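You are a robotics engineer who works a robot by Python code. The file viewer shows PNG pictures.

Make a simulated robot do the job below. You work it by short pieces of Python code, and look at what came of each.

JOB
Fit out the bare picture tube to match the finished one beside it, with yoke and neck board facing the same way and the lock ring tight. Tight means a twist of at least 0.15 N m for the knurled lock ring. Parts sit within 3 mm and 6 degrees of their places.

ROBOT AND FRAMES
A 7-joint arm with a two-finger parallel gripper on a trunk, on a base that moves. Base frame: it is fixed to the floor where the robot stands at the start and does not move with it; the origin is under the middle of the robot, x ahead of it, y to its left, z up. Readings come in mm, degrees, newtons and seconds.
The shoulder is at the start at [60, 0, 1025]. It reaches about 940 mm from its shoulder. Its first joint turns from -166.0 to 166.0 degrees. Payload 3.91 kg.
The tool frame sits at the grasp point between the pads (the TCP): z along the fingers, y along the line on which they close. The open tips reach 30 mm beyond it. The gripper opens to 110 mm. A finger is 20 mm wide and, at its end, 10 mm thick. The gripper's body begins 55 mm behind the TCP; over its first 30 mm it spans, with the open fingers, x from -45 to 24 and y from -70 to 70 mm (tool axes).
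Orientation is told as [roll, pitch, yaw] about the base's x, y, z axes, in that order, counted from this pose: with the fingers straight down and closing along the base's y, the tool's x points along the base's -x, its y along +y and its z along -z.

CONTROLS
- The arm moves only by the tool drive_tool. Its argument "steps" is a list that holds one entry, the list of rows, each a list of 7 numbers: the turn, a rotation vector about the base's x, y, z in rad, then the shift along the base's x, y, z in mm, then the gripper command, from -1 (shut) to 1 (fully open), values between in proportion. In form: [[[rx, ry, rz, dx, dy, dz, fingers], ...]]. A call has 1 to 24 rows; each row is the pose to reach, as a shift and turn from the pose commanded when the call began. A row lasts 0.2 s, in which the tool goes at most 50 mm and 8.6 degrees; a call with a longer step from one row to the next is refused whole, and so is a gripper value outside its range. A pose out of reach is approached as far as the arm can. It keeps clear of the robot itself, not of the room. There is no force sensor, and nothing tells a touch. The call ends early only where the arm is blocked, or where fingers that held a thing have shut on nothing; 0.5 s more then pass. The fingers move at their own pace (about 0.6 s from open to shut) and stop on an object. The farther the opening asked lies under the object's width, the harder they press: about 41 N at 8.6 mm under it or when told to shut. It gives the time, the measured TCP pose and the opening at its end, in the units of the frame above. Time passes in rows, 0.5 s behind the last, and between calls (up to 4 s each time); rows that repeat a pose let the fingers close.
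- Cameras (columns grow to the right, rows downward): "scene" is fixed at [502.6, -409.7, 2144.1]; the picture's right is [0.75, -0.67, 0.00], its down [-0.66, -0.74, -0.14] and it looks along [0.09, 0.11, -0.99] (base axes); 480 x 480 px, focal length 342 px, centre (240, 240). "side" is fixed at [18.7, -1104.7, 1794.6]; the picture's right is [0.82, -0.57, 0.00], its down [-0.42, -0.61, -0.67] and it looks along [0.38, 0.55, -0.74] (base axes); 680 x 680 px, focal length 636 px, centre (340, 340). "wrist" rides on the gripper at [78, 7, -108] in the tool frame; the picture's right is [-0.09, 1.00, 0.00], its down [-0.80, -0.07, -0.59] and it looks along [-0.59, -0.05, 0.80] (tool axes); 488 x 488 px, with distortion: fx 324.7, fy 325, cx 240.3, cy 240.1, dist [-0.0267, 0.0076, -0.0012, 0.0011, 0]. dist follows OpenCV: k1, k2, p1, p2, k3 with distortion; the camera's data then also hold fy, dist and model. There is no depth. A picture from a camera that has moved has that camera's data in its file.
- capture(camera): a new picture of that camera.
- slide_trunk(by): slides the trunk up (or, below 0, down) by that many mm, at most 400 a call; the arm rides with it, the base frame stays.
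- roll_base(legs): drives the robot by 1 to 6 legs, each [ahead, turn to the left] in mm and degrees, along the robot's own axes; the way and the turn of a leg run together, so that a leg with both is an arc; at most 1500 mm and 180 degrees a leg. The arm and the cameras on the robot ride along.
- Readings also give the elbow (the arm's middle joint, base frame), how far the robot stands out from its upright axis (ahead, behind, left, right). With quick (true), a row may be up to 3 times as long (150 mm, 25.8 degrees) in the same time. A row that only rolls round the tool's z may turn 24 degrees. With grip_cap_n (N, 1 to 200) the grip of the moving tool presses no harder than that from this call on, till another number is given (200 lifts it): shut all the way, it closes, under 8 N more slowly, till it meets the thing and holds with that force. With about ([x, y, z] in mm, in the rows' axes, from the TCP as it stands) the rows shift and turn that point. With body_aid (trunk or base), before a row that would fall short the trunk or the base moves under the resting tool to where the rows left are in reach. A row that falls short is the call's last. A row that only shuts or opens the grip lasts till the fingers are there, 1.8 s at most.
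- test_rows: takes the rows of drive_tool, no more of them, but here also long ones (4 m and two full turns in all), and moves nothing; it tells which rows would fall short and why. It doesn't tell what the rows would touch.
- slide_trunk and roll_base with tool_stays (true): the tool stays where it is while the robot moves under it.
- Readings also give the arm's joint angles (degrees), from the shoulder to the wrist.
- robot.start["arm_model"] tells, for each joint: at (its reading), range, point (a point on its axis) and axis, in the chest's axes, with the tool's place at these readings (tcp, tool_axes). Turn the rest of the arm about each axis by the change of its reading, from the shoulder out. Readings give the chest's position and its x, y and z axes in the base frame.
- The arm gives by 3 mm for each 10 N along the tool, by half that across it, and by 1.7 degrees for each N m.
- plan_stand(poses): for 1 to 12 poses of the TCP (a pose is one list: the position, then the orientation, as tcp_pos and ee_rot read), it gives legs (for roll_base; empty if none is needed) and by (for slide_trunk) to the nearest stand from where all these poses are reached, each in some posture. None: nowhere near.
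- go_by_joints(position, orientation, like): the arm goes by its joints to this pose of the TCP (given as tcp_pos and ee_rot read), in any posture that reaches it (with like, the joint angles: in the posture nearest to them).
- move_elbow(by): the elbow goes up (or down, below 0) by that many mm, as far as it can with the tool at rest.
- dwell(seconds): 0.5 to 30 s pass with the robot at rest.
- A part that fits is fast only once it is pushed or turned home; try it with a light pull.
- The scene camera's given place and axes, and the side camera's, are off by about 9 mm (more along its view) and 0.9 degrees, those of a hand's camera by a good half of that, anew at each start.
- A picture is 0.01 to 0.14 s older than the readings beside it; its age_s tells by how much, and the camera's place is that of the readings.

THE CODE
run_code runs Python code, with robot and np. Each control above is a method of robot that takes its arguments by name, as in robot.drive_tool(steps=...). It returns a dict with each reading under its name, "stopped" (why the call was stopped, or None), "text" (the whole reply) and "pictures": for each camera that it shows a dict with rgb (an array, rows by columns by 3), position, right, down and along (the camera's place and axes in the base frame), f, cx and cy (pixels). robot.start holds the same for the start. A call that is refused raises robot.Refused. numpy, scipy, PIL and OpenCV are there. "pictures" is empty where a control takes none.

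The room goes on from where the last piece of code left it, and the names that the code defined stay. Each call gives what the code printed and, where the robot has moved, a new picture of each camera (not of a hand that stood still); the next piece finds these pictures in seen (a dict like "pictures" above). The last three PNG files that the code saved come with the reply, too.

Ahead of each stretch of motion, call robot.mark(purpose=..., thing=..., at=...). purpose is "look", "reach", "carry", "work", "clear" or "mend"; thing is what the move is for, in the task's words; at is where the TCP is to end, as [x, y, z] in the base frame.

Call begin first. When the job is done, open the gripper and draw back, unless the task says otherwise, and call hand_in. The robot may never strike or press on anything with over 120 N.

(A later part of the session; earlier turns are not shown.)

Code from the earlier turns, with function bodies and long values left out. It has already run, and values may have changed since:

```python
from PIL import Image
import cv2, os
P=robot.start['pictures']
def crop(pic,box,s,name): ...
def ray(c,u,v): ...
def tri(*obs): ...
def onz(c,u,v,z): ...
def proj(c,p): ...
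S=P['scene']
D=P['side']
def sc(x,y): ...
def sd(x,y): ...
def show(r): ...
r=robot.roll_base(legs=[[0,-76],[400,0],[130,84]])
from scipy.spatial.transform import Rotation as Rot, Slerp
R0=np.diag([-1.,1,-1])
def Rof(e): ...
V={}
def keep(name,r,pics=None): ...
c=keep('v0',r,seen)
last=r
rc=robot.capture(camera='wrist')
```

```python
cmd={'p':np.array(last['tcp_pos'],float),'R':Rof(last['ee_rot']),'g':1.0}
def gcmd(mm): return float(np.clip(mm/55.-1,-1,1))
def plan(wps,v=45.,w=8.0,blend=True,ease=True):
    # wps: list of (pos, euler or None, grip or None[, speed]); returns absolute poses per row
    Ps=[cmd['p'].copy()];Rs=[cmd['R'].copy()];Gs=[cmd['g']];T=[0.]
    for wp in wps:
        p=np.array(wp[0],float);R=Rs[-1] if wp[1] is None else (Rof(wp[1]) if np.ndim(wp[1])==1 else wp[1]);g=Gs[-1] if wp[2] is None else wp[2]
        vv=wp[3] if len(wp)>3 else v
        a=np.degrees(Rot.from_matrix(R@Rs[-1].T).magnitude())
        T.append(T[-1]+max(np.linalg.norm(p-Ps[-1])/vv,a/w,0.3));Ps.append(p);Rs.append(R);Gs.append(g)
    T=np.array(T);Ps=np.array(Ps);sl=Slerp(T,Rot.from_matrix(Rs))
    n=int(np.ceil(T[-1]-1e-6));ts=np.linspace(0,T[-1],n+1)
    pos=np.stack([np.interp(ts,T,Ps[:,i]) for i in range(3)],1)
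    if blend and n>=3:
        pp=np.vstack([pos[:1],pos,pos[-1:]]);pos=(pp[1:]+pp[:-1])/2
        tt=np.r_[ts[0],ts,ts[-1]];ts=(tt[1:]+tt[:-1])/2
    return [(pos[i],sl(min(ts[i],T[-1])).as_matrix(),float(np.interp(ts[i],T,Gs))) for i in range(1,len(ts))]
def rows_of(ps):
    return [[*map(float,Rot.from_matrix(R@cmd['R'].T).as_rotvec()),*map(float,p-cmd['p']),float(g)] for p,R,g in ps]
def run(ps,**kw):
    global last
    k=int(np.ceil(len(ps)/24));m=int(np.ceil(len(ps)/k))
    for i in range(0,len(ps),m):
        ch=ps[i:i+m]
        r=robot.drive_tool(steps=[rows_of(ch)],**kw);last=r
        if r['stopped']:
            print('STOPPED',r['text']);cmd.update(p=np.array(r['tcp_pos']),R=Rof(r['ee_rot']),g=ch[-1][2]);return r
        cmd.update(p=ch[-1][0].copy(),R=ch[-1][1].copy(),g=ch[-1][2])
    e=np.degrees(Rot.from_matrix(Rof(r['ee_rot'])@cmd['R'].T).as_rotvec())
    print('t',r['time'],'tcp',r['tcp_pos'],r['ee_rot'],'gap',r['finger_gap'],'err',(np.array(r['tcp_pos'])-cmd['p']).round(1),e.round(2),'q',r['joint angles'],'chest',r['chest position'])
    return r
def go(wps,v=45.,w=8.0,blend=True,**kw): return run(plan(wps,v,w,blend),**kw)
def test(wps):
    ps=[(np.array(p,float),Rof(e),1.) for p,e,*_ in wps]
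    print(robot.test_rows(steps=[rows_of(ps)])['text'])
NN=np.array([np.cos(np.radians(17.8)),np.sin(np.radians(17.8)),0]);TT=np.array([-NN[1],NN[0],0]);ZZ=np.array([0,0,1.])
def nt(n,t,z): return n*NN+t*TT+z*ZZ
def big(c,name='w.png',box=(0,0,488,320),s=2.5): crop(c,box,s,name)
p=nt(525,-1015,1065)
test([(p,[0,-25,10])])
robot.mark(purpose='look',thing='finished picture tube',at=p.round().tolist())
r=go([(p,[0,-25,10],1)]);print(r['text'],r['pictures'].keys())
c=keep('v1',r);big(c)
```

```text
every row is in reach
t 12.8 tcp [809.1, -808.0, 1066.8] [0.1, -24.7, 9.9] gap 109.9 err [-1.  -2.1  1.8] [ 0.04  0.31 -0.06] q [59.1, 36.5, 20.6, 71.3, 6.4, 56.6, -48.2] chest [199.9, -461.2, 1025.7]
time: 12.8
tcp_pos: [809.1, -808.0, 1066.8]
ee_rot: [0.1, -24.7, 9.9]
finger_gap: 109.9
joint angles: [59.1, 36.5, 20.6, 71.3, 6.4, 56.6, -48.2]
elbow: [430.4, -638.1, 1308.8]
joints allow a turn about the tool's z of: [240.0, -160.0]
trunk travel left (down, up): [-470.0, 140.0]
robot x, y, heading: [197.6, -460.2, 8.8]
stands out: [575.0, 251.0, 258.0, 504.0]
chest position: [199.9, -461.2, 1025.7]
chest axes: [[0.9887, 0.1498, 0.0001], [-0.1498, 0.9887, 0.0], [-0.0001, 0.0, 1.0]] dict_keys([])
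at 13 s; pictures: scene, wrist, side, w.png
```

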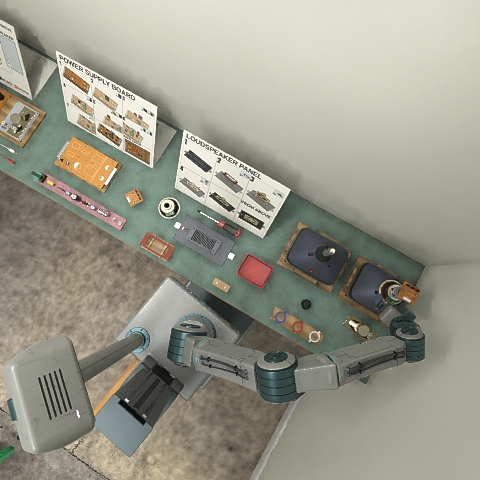

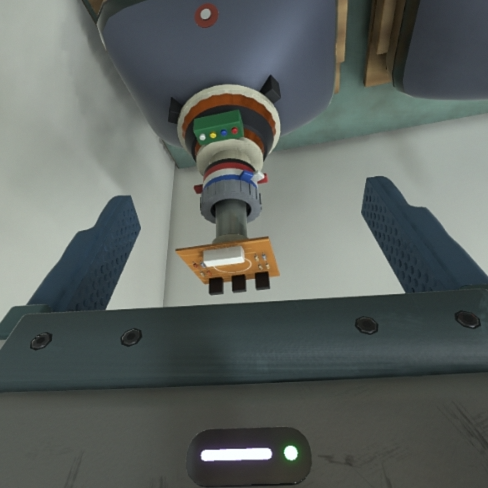

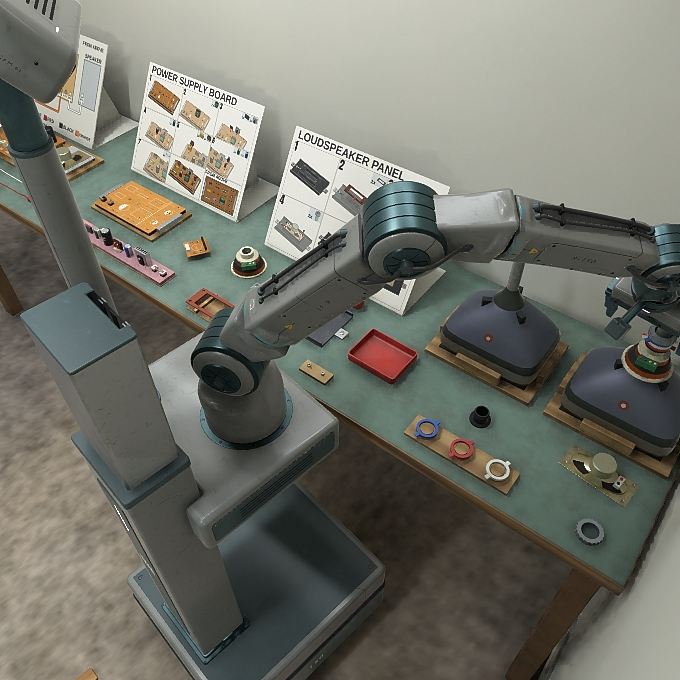

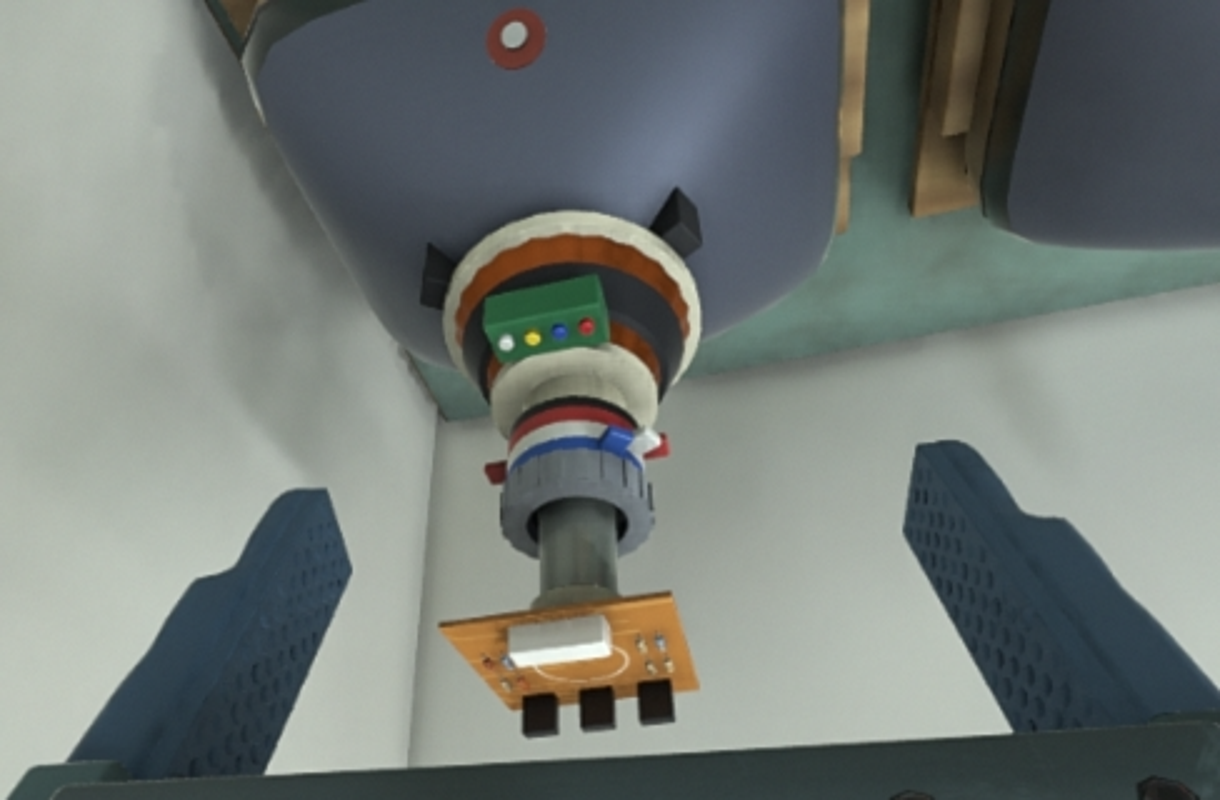

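```python
def camR(c):
    M=np.stack([c['right'],c['down'],c['along']],1);u,s,vt=np.linalg.svd(M);return u@vt
c0=P['wrist'];Rt=Rof(robot.start['ee_rot'])
print(Rt.T@(c0['position']-robot.start['tcp_pos']),(Rt.T@camR(c0)).round(4))
c0=V['v0'];Rt=Rof(c0['rot'])
print(Rt.T@(c0['position']-c0['tcp']),(Rt.T@camR(c0)).round(4))
HE_t=(Rof(robot.start['ee_rot']).T@(P['wrist']['position']-robot.start['tcp_pos'])+Rt.T@(c0['position']-c0['tcp']))/2
HE_R=Rot.from_matrix([Rof(robot.start['ee_rot']).T@camR(P['wrist']),Rt.T@camR(c0)]).mean().as_matrix()
def toolpose(c):
    R=camR(c)@HE_R.T;return c['position']-R@HE_t,R
def eul(R): return Rot.from_matrix(R@R0).as_euler('xyz',degrees=True)
def snap(name,n=4,cam='wrist'):
    cs=[robot.capture(camera=cam)['pictures'][cam] for i in range(n)]
    c=dict(cs[-1]);c['rgb']=np.mean([x['rgb'] for x in cs],0).round().astype(np.uint8)
    if cam=='wrist':
        p,R=toolpose(c);c['tp']=p;c['tR']=R;c['gap']=last['finger_gap']
        print(name,'tool',p.round(1),eul(R).round(2),'spread',np.ptp([x['position'] for x in cs],axis=0).round(1))
    V[name]=c;return c
print(V['v1']['position'],seen['wrist']['position'])
c=snap('v1')
V['v0']['tp'],V['v0']['tR']=toolpose(V['v0'])
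def zoom(c,box,s,name,grid=10,pts=None,lines=None,gain=1.0):
    x0,y0,x1,y1=box
    im=c['rgb'][y0:y1,x0:x1]
    if gain!=1: im=(255*(im/255.)**(1/gain)).astype(np.uint8)
    im=cv2.resize(im,None,fx=s,fy=s,interpolation=cv2.INTER_CUBIC).copy()
    f=lambda u,v:((u-x0+.5)*s-.5,(v-y0+.5)*s-.5)
    if grid:
        for u in range(-(-x0//grid)*grid,x1,grid):
            X=int(f(u,0)[0]);cv2.line(im,(X,0),(X,8),(255,255,0),1);cv2.putText(im,str(u),(X-12,20),0,.4,(255,255,0),1)
        for v in range(-(-y0//grid)*grid,y1,grid):
            Y=int(f(0,v)[1]);cv2.line(im,(0,Y),(8,Y),(255,255,0),1);cv2.putText(im,str(v),(10,Y+4),0,.4,(255,255,0),1)
    if pts is not None:
        for u,v in pts:
            X,Y=f(u,v);cv2.drawMarker(im,(int(round(X)),int(round(Y))),(255,0,255),cv2.MARKER_CROSS,7,1)
    if lines is not None:
        for L in lines:
            q=np.array([f(u,v) for u,v in L]);cv2.polylines(im,[(q*16).round().astype(np.int32)],False,(0,255,255),1,cv2.LINE_AA,4)
    Image.fromarray(im).save(name)
zoom(c,(165,75,295,195),8,'a.png');zoom(c,(165,180,295,300),8,'b.png')
```

```text
[  76.10222687    7.26751831 -108.46734183] [[-8.640e-02 -8.010e-01 -5.923e-01]
 [ 9.963e-01 -6.910e-02 -5.190e-02]
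 [ 6.000e-04 -5.946e-01  8.040e-01]]
[  74.87375949    7.04742042 -107.56948454] [[-0.0875 -0.8004 -0.5931]
 [ 0.9962 -0.0711 -0.051 ]
 [-0.0013 -0.5953  0.8035]]
[ 696.8 -819.7 1130.4] [ 696.8 -819.7 1130.4]
v1 tool [ 809.9 -807.  1063.5] [  0.26 -24.56   9.75] spread [0. 0. 0.]
at 13 s; pictures: a.png, b.png
```

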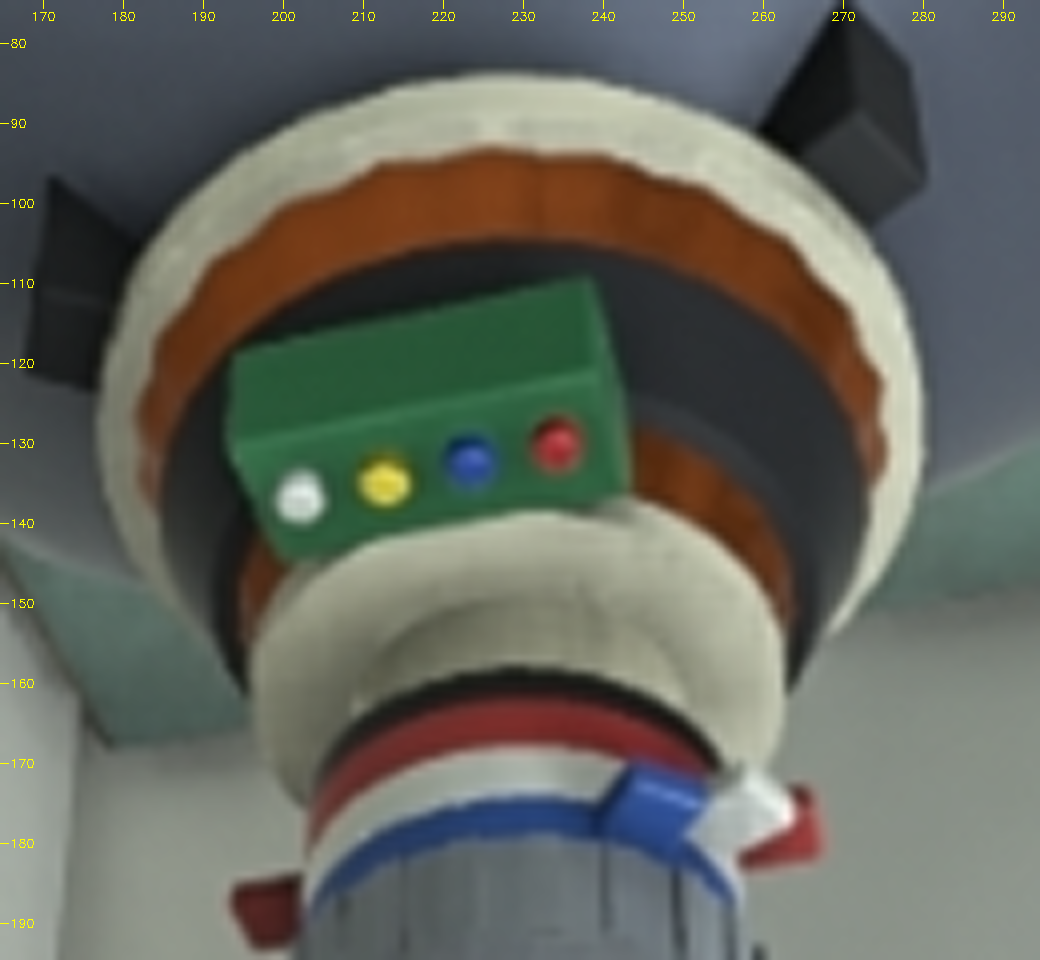

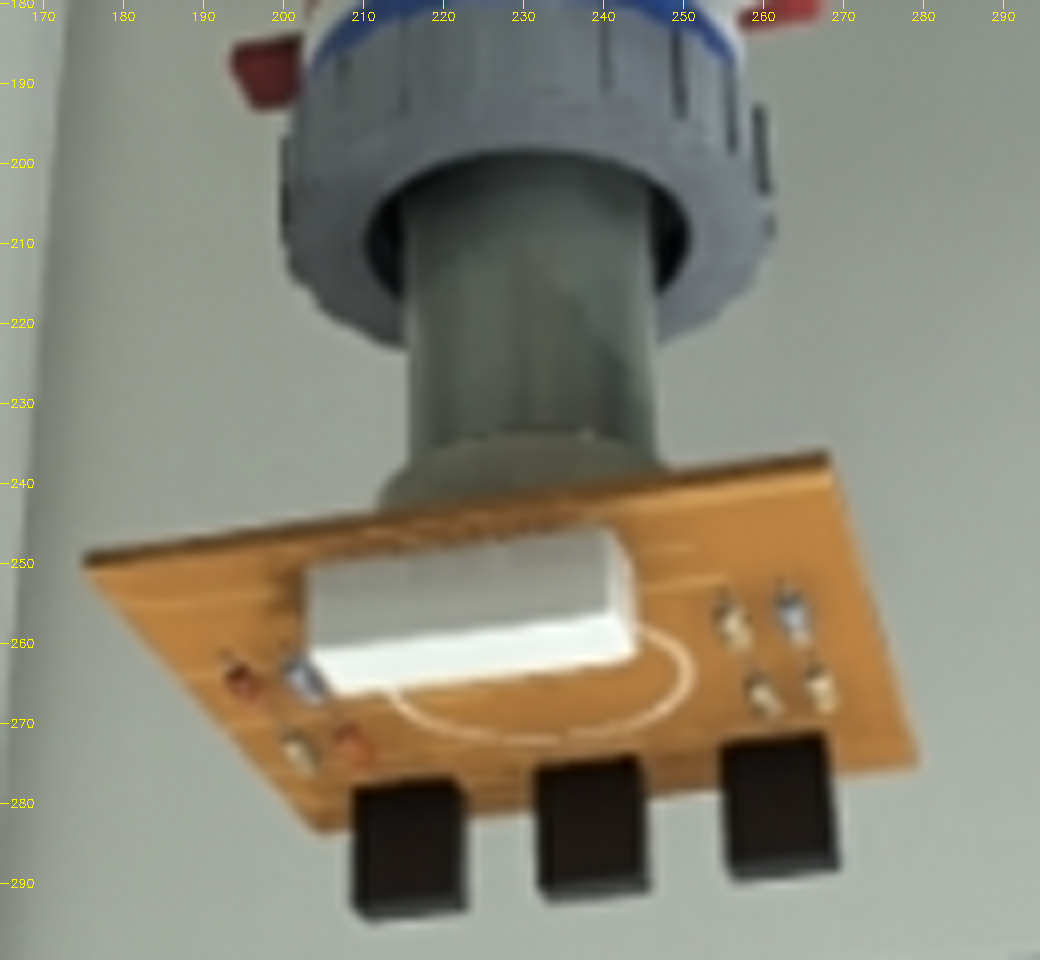

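```python
LOG={'v0':dict(cmd_p=np.array([203.0,-869.1,1212.6]),cmd_R=Rof([0,.1,8.6]),p=np.array([203.0,-869.1,1212.6]),R=Rof([0,.1,8.6]))}
def log(name): LOG[name]=dict(cmd_p=cmd['p'].copy(),cmd_R=cmd['R'].copy(),p=np.array(last['tcp_pos']),R=Rof(last['ee_rot']),q=last['joint angles'])
log('v1')
def look(name):
    log(name);return snap(name)
p=nt(555,-825,1070)
robot.mark(purpose='look',thing='bare picture tube',at=p.round().tolist())
r=go([(nt(525,-930,1072),[0,-20,28],1),(p,[0,-15,55],1)])
c=look('v2');big(c)
```

```text
t 14.6 tcp [781.2, -616.2, 1067.8] [0.0, -15.0, 55.0] gap 109.9 err [ 0.6 -0.4 -2.2] [0. 0. 0.] q [54.7, 27.7, 33.1, 86.1, -0.4, 65.2, -71.5] chest [200.0, -461.3, 1025.4]
v2 tool [ 781.9 -616.6 1067.1] [-2.000e-02 -1.515e+01  5.479e+01] spread [0. 0. 0.]
at 15 s; pictures: scene, wrist, side, w.png
```

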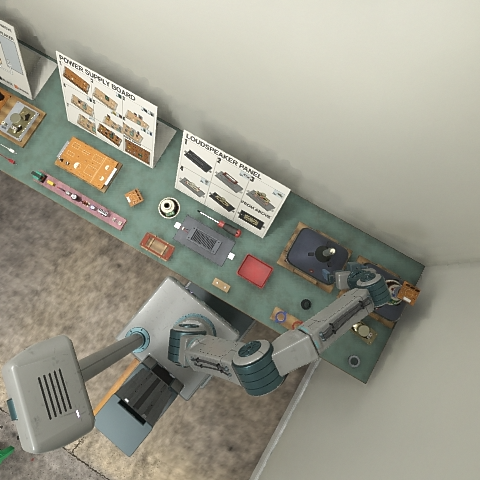

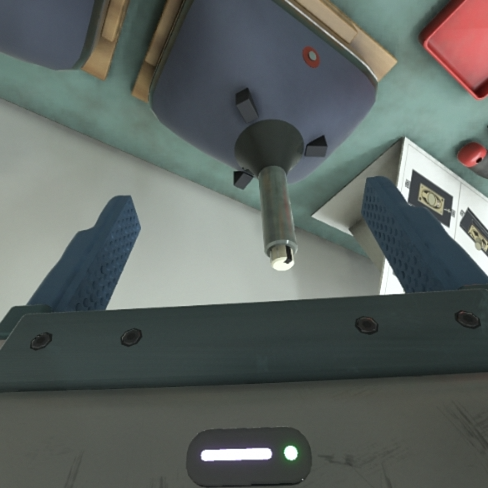

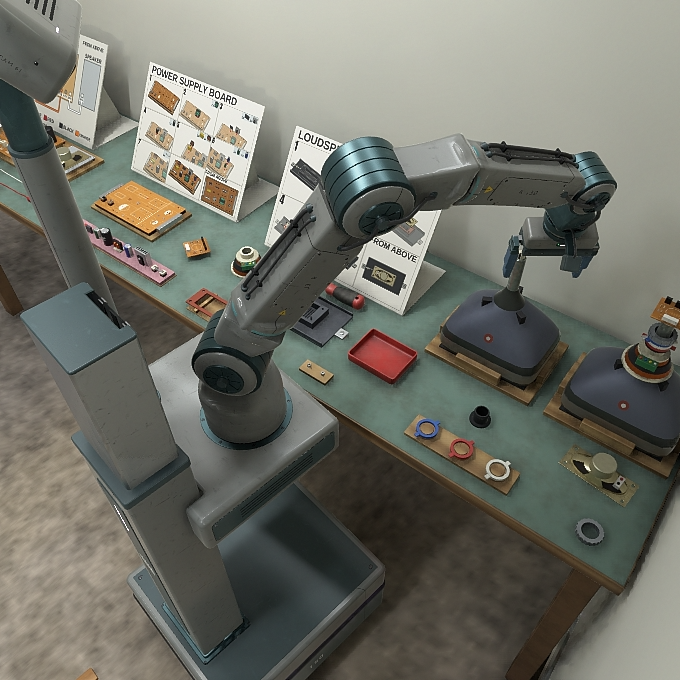

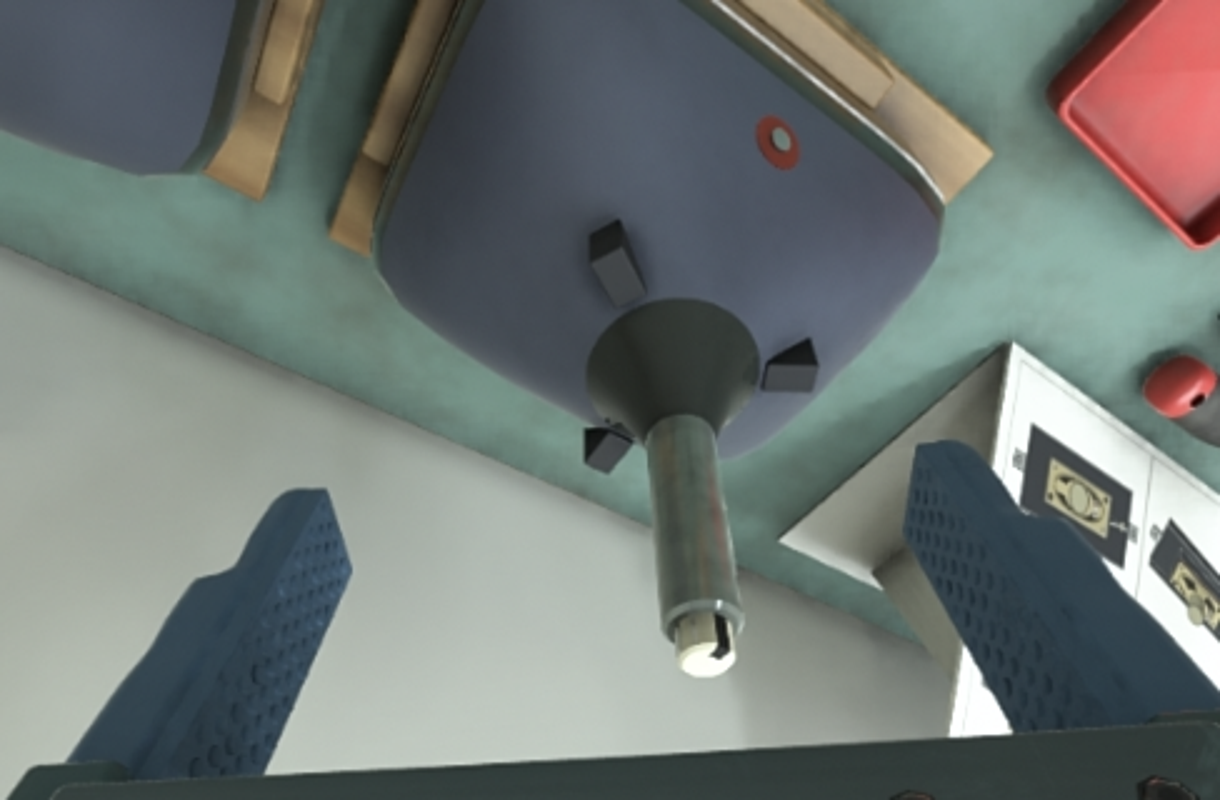

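```python
c=V['v2']
print(tri((c,282.5,263),sd(425,82)),tri((c,282.5,263),sc(435,245)),tri((c,282.5,263),sc(435,245),sd(425,82)))
print(tri((c,312,55),sd(309,380)),tri((c,312,55),sc(309,366)))
zoom(c,(250,220,320,285),14,'a.png',grid=5)
```

```text
(array([ 798. , -557.2, 1044.5]), [0.2, 0.2]) (array([ 817.7, -520. , 1015.7]), [1.9, 1.9]) (array([ 820.4, -526.5, 1016.2]), [4.6, 8.4, 12.3])
(array([ 741.4, -570. ,  866.5]), [4.6, 4.6]) (array([ 750. , -542. ,  819.2]), [5.4, 5.4])
at 15 s; pictures: a.png
```

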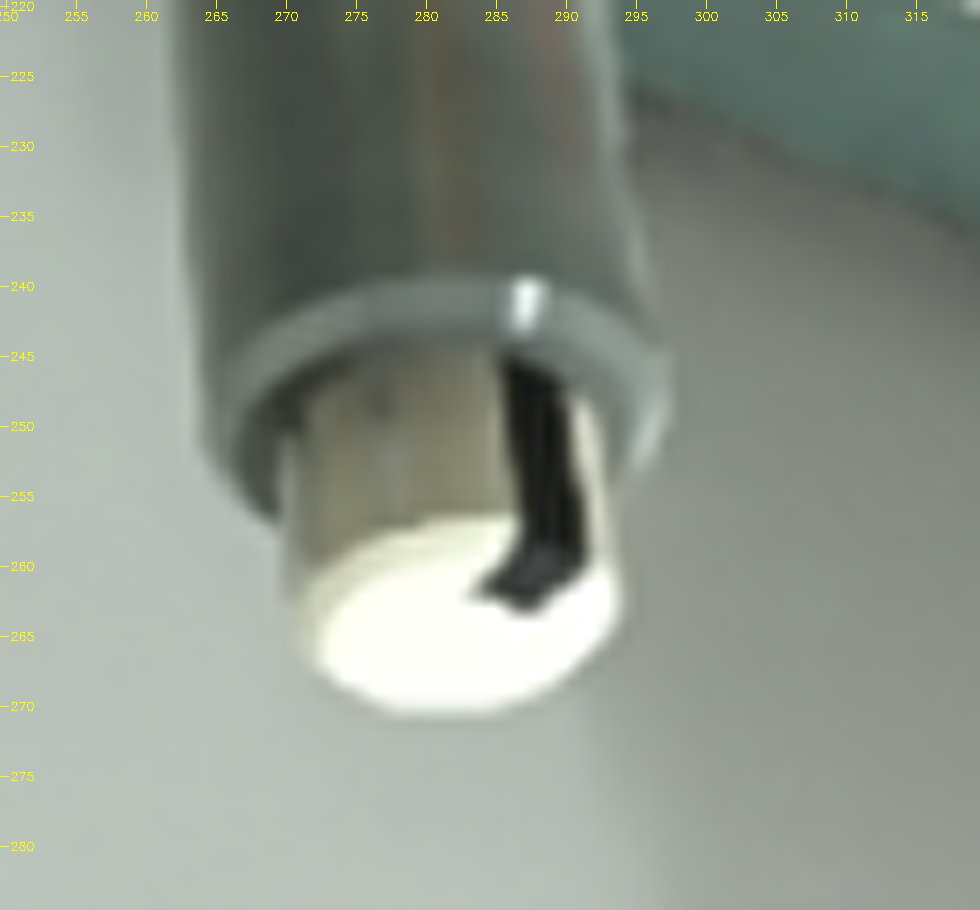

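```python
p=np.array([812,-515,1075.])
robot.mark(purpose='look',thing='bare picture tube',at=p.round().tolist())
r=go([(p,[0,0,17.8],1)])
c=look('v3');big(c)
```

```text
t 16.4 tcp [811.3, -516.7, 1074.0] [0.2, 0.0, 17.8] gap 109.9 err [-0.7 -1.7 -1. ] [0.19 0.06 0.  ] q [29.3, 29.0, 21.2, 78.9, -10.3, 73.9, -16.8] chest [200.0, -461.3, 1025.4]
v3 tool [ 810.9 -516.4 1075. ] [ 0.15 -0.18 17.8 ] spread [0. 0. 0.]
at 16 s; pictures: scene, wrist, side, w.png
```

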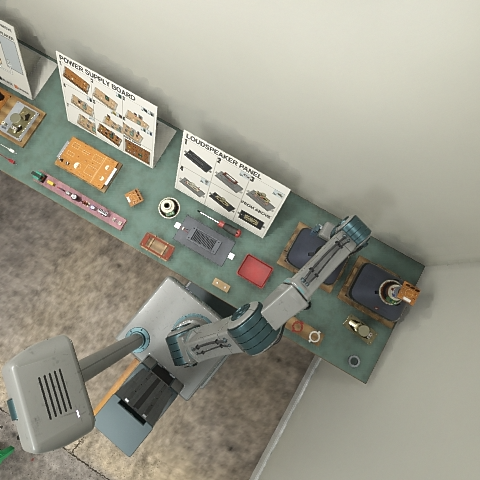

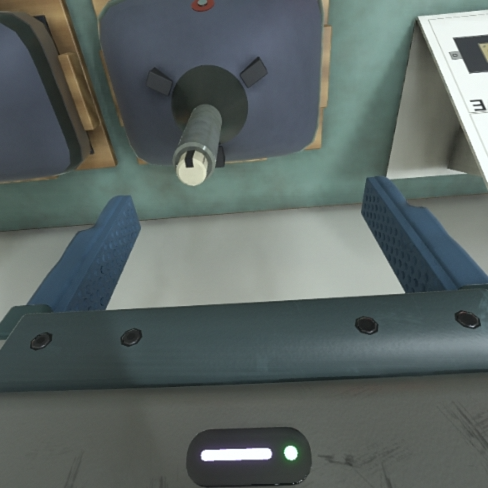

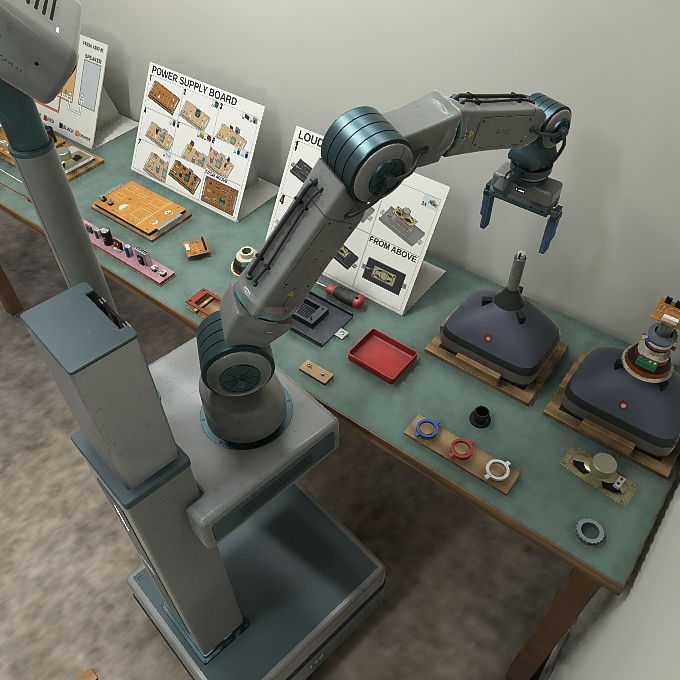

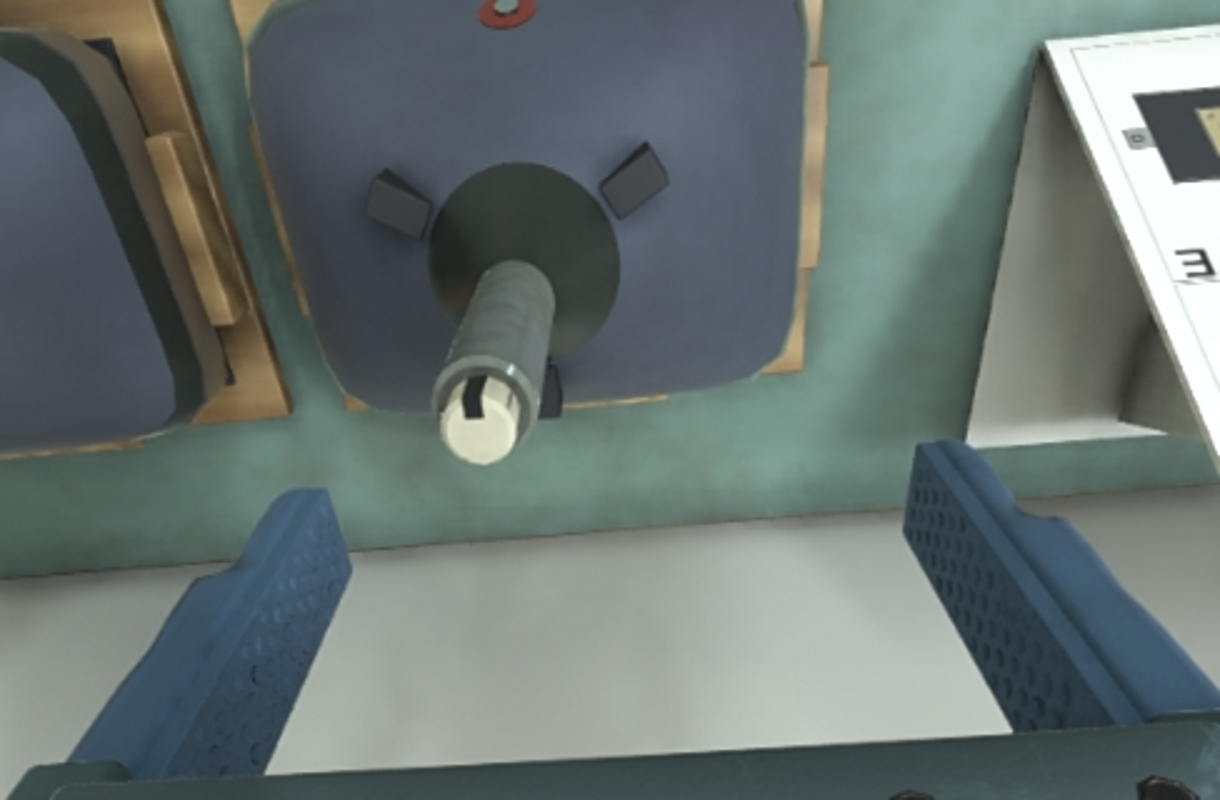

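```python
print(tri((V['v2'],282.5,263),(V['v3'],191,171)),tri((V['v2'],312,55),(V['v3'],202.3,1.5)))
zoom(V['v3'],(135,45,280,195),7,'a.png',gain=1.4)
zoom(V['v2'],(220,75,340,200),8,'b.png',gain=1.4)
zoom(V['v3'],(165,135,225,195),15,'c.png',grid=5)
```

```text
(array([ 808.3, -541.1, 1032.4]), [0.9, 0.9]) (array([ 742.6, -561.9,  859.3]), [1.2, 1.2])
at 16 s; pictures: a.png, b.png, c.png
```

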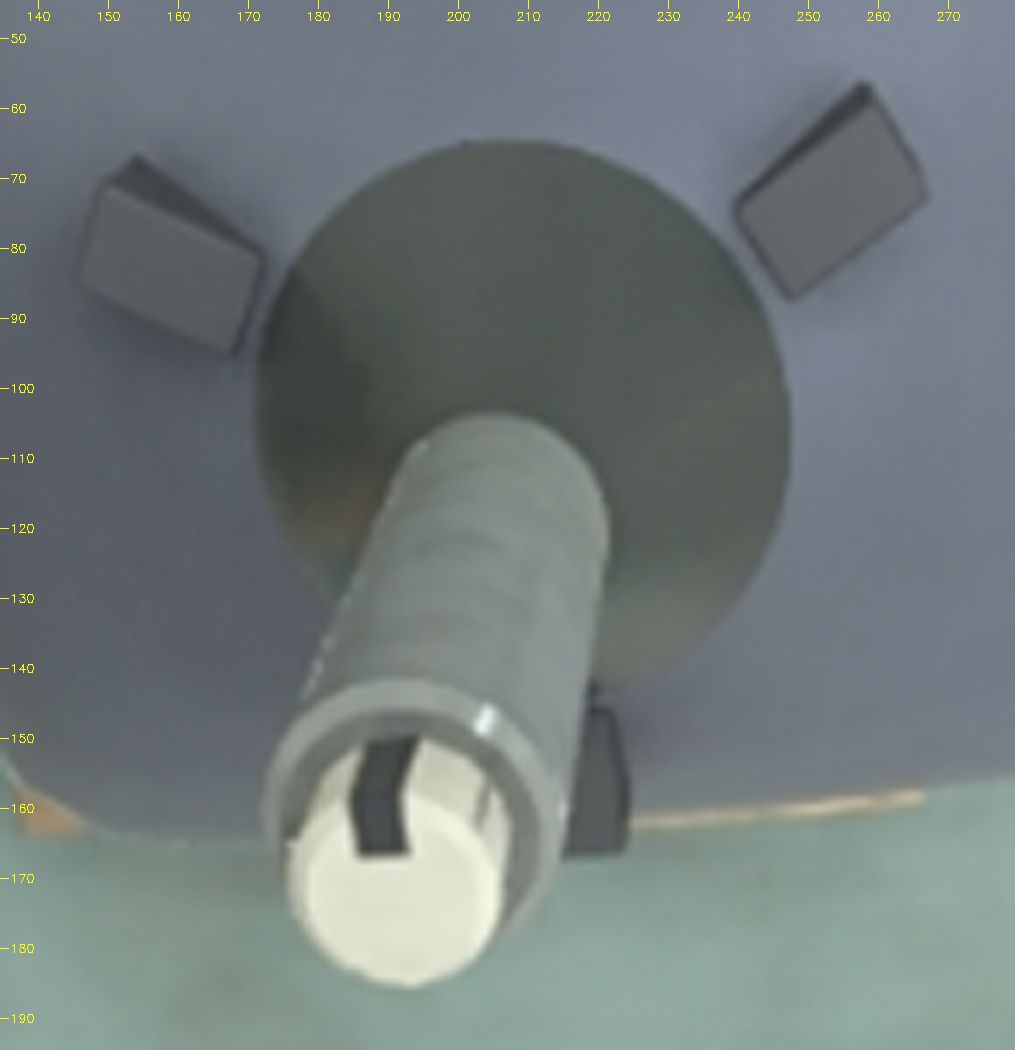

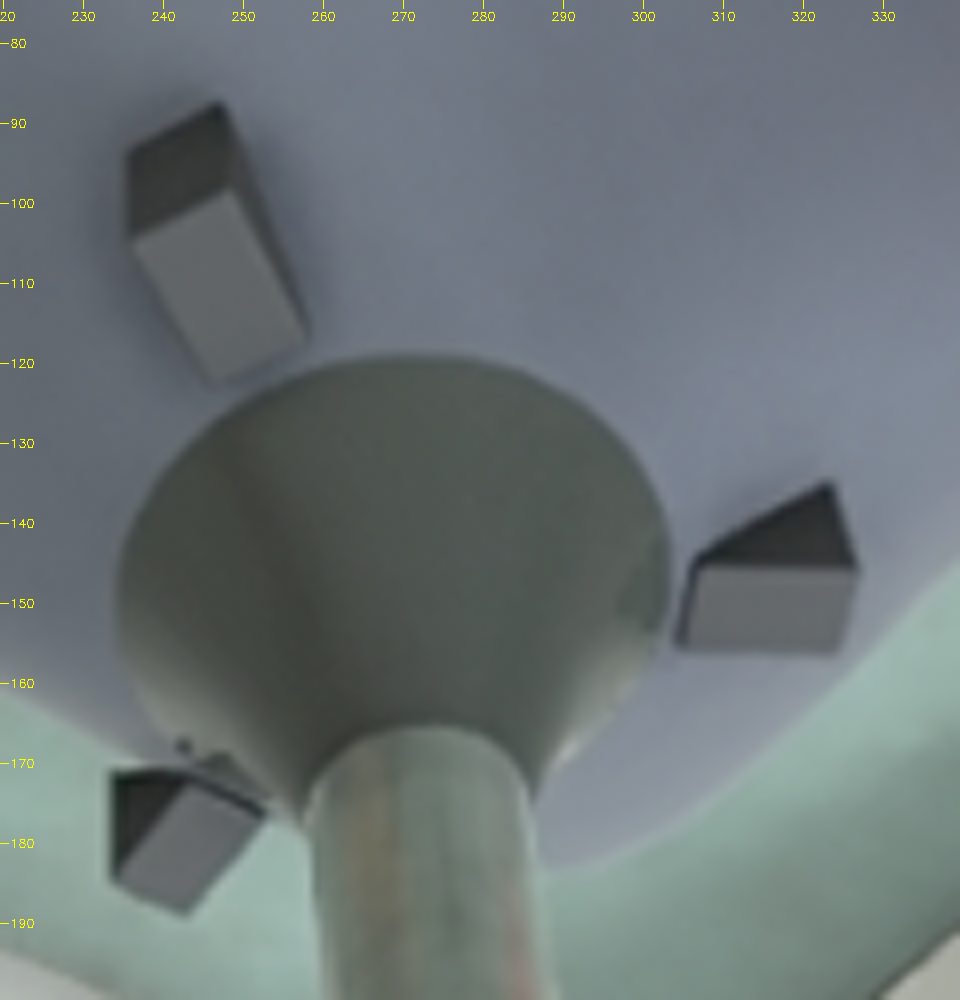

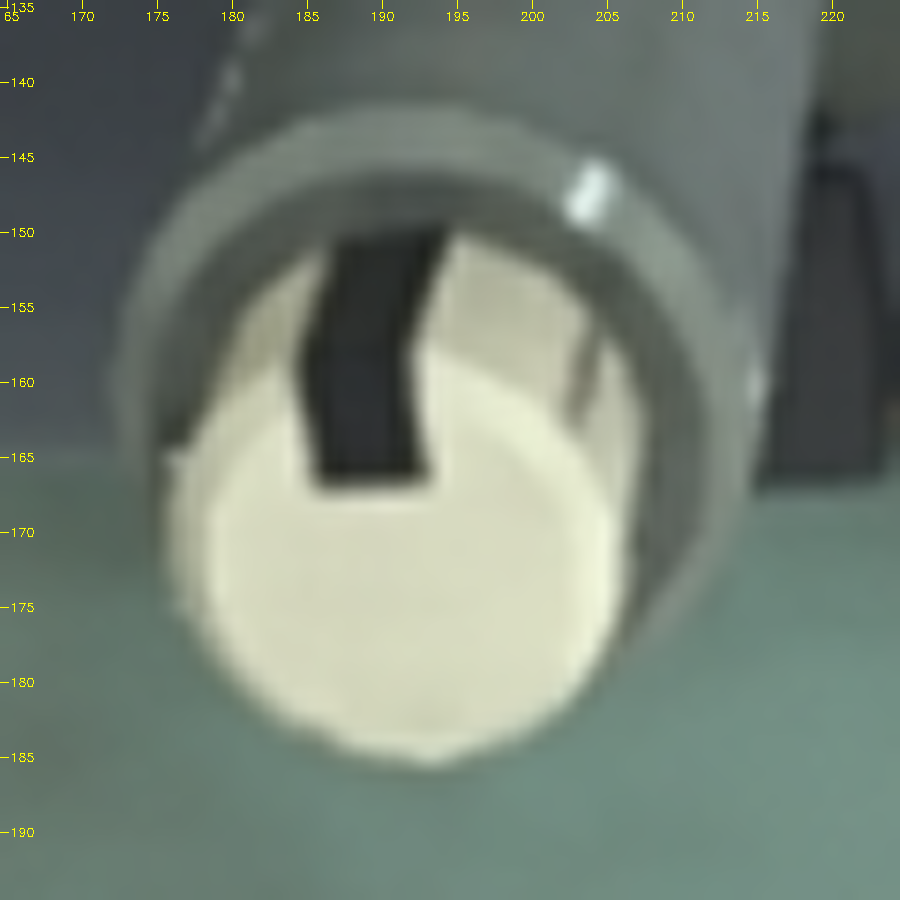

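```python
off=np.array([-17,-14,25])
for n,a,b in [('sign BL',(175,187),(265,244)),('sign TL',(186,130),(296,126)),('sign TR',(292,188),(450,185)),('sign BR',(265,238),(403,315))]:
    q=tri((S,*a),(D,*b))[0]+off;print(n,q,round(q@NN),round(q@TT))
print(tri((V['v2'],405,137),(V['v3'],417.5,16.5)))
y0=np.array([514.8,34.7,773.1])+off;print(y0,y0@NN,y0@TT)
p=np.array([485,-45,935.])
test([(nt(500,-520,1075),[0,0,30]),(p,[0,0,60]),(y0,[0,0,60])])
```

```text
sign BL [575.5  78.4 751.9] 572 -101
sign TL [ 719.2  117.7 1024.2] 721 -108
sign TR [ 854.5 -289.2 1029.1] 725 -537
sign BR [ 710.7 -339.2  755.7] 573 -540
(array([ 706.2, -346.8,  772.1]), [1.5, 1.5])
[497.8  20.7 798.1] 480.2979045197729 -132.4660443808717
every row is in reach
at 16 s; pictures: scene, wrist, side
```

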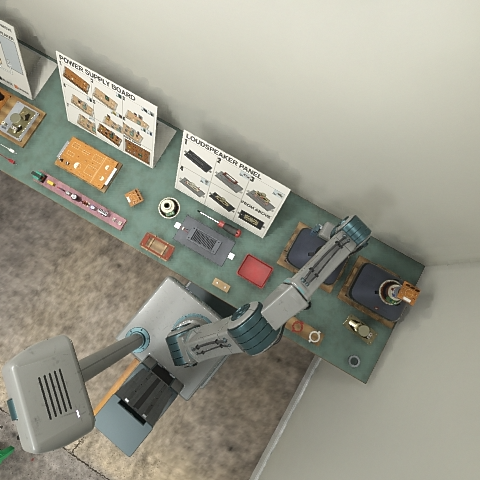

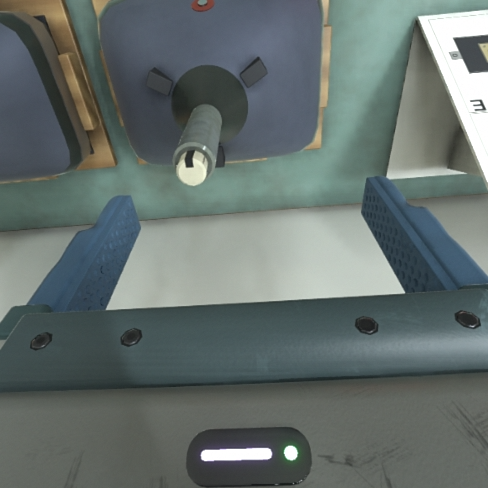

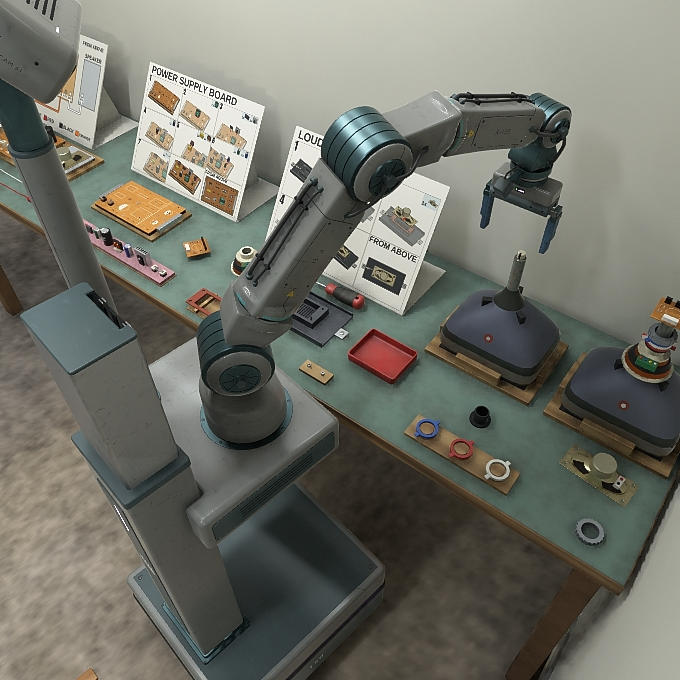

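```python
p=np.array([510,-70,935.])
robot.mark(purpose='reach',thing='yoke',at=[498,21,820])
r=go([(nt(560,-620,1085),[0,0,24],1),(nt(490,-400,1020),[0,0,42],1),(p,[0,0,58],1)])
c=look('v4');big(c)
```

```text
t 19.8 tcp [510.9, -69.6, 934.5] [-0.1, -0.1, 58.2] gap 109.9 err [ 0.9  0.4 -0.5] [ 0.03 -0.14  0.2 ] q [-15.9, 28.0, 39.9, 112.1, -23.8, 48.1, 19.1] chest [199.9, -461.1, 1025.2]
v4 tool [512.2 -72.3 934.7] [-1.000e-02 -1.000e-01  5.812e+01] spread [0. 0. 0.]
at 20 s; pictures: scene, wrist, side, w.png
```

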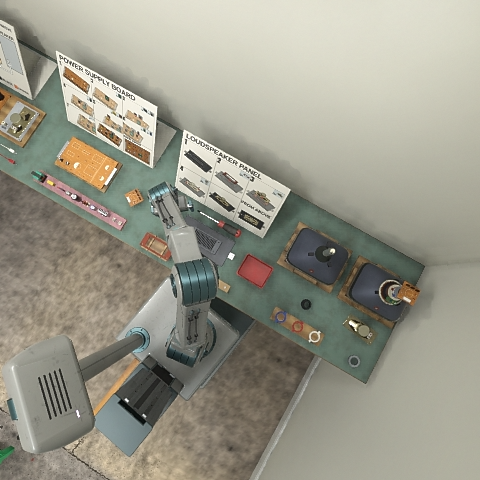

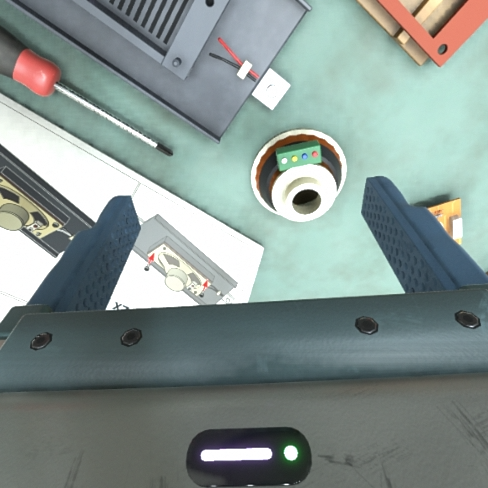

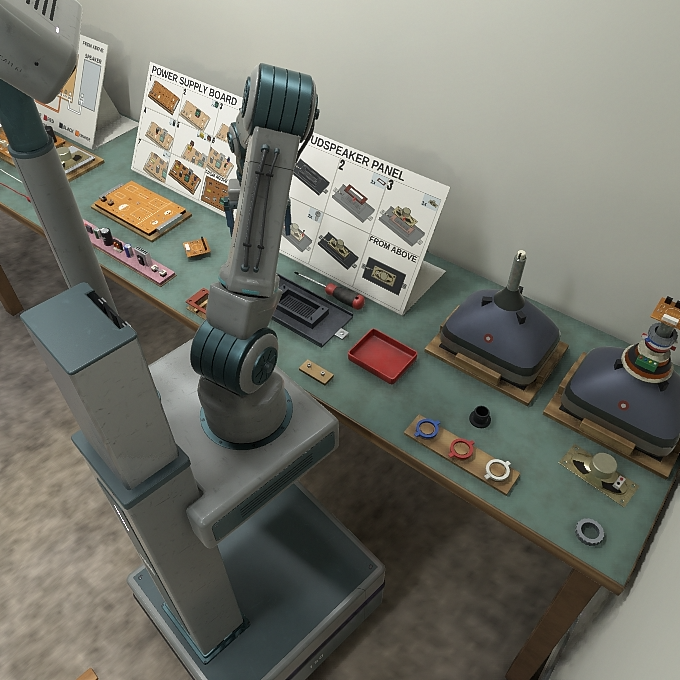

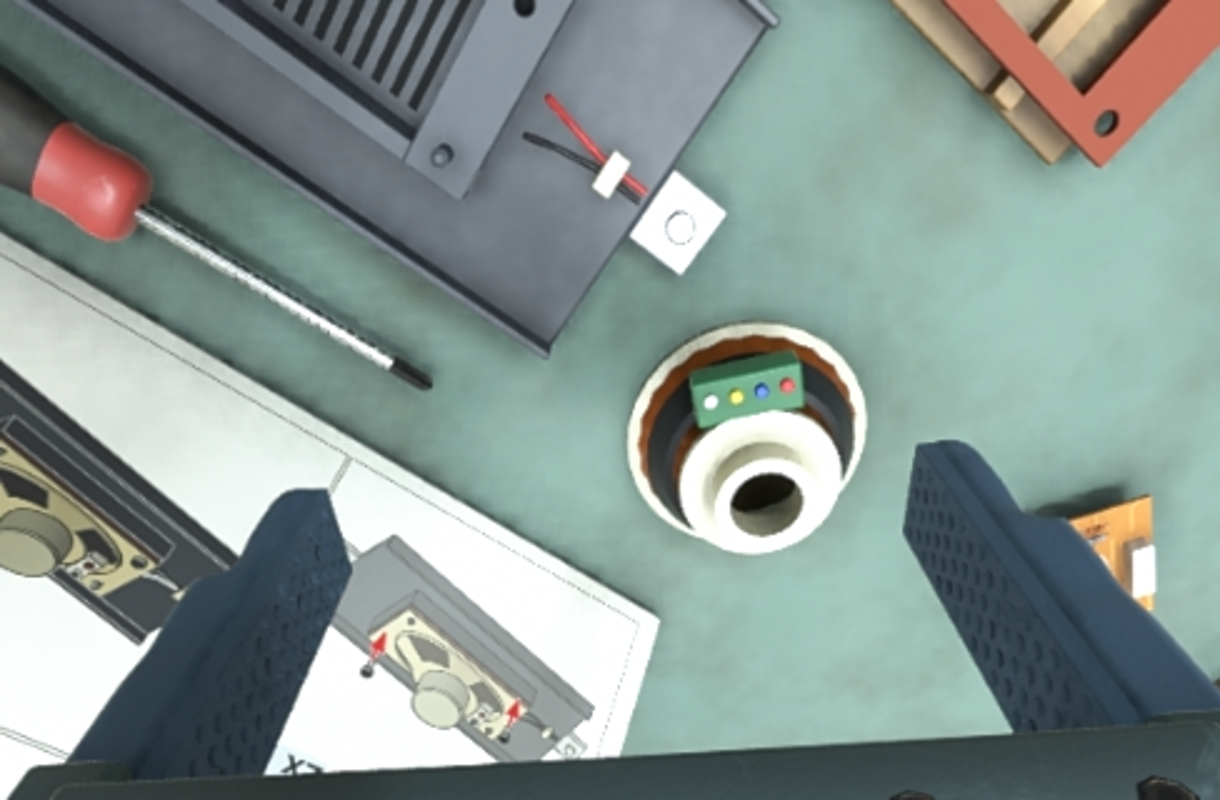

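```python
c=V['v4']
print(tri((c,306.3,201.5),(S,115+620/12-.5,175+365/12-.5)),tri((c,306.3,201.5),(D,170+690/9-.5,220+277/9-.5)))
for z in (800,810,820): print(onz(c,306.3,201.5,z).round(1))
a=onz(c,284,160.6,795);b=onz(c,315,154,795);print(a,b,np.linalg.norm(a-b),np.degrees(np.arctan2(*(b-a)[1::-1]))-90)
zoom(c,(240,118,360,232),9,'a.png')
```

```text
(array([510.2,  60. , 727.5]), [6.8, 6.8]) (array([507.1,   7.8, 803.2]), [4.2, 4.2])
[504.3  12.5 800. ]
[502.8   6.5 810. ]
[5.012e+02 5.000e-01 8.200e+02]
[500.53390554 -28.15628685 795.        ] [477.81394322 -18.07541266 795.        ] 24.855999522367732 66.07308206176037
at 20 s; pictures: a.png
```

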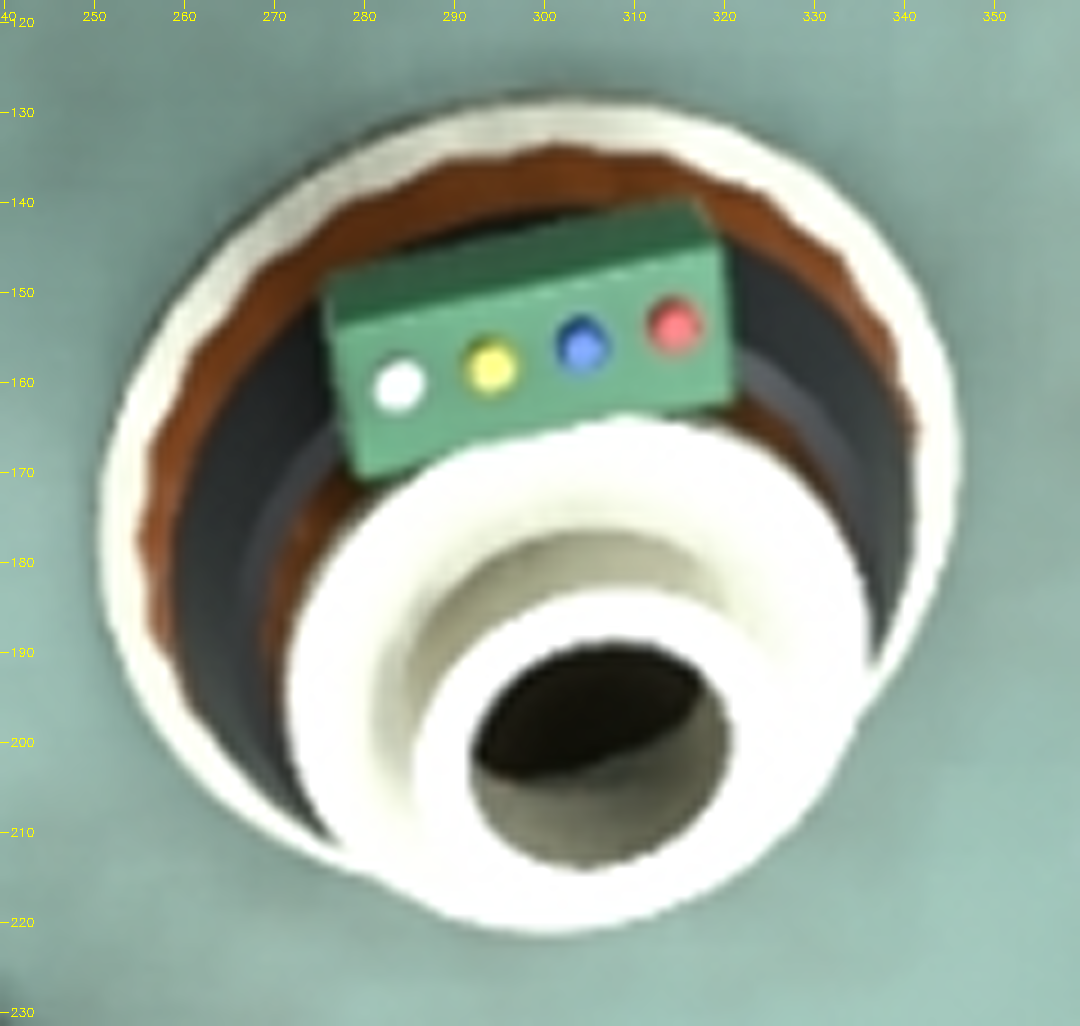

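```python
r=go([([503,7,870],[0,0,66],gcmd(60))])
c=look('v5');big(c)
```

```text
t 21.0 tcp [502.8, 8.4, 867.5] [0.0, -0.2, 66.1] gap 60.0 err [-0.2  1.4 -2.5] [ 0.18 -0.08  0.1 ] q [-27.8, 42.0, 35.3, 101.2, -31.9, 47.1, 20.9] chest [200.0, -461.0, 1025.2]
v5 tool [504.4   4.9 867.4] [-2.000e-02 -9.000e-02  6.605e+01] spread [0. 0. 0.]
at 21 s; pictures: scene, wrist, side, w.png
```

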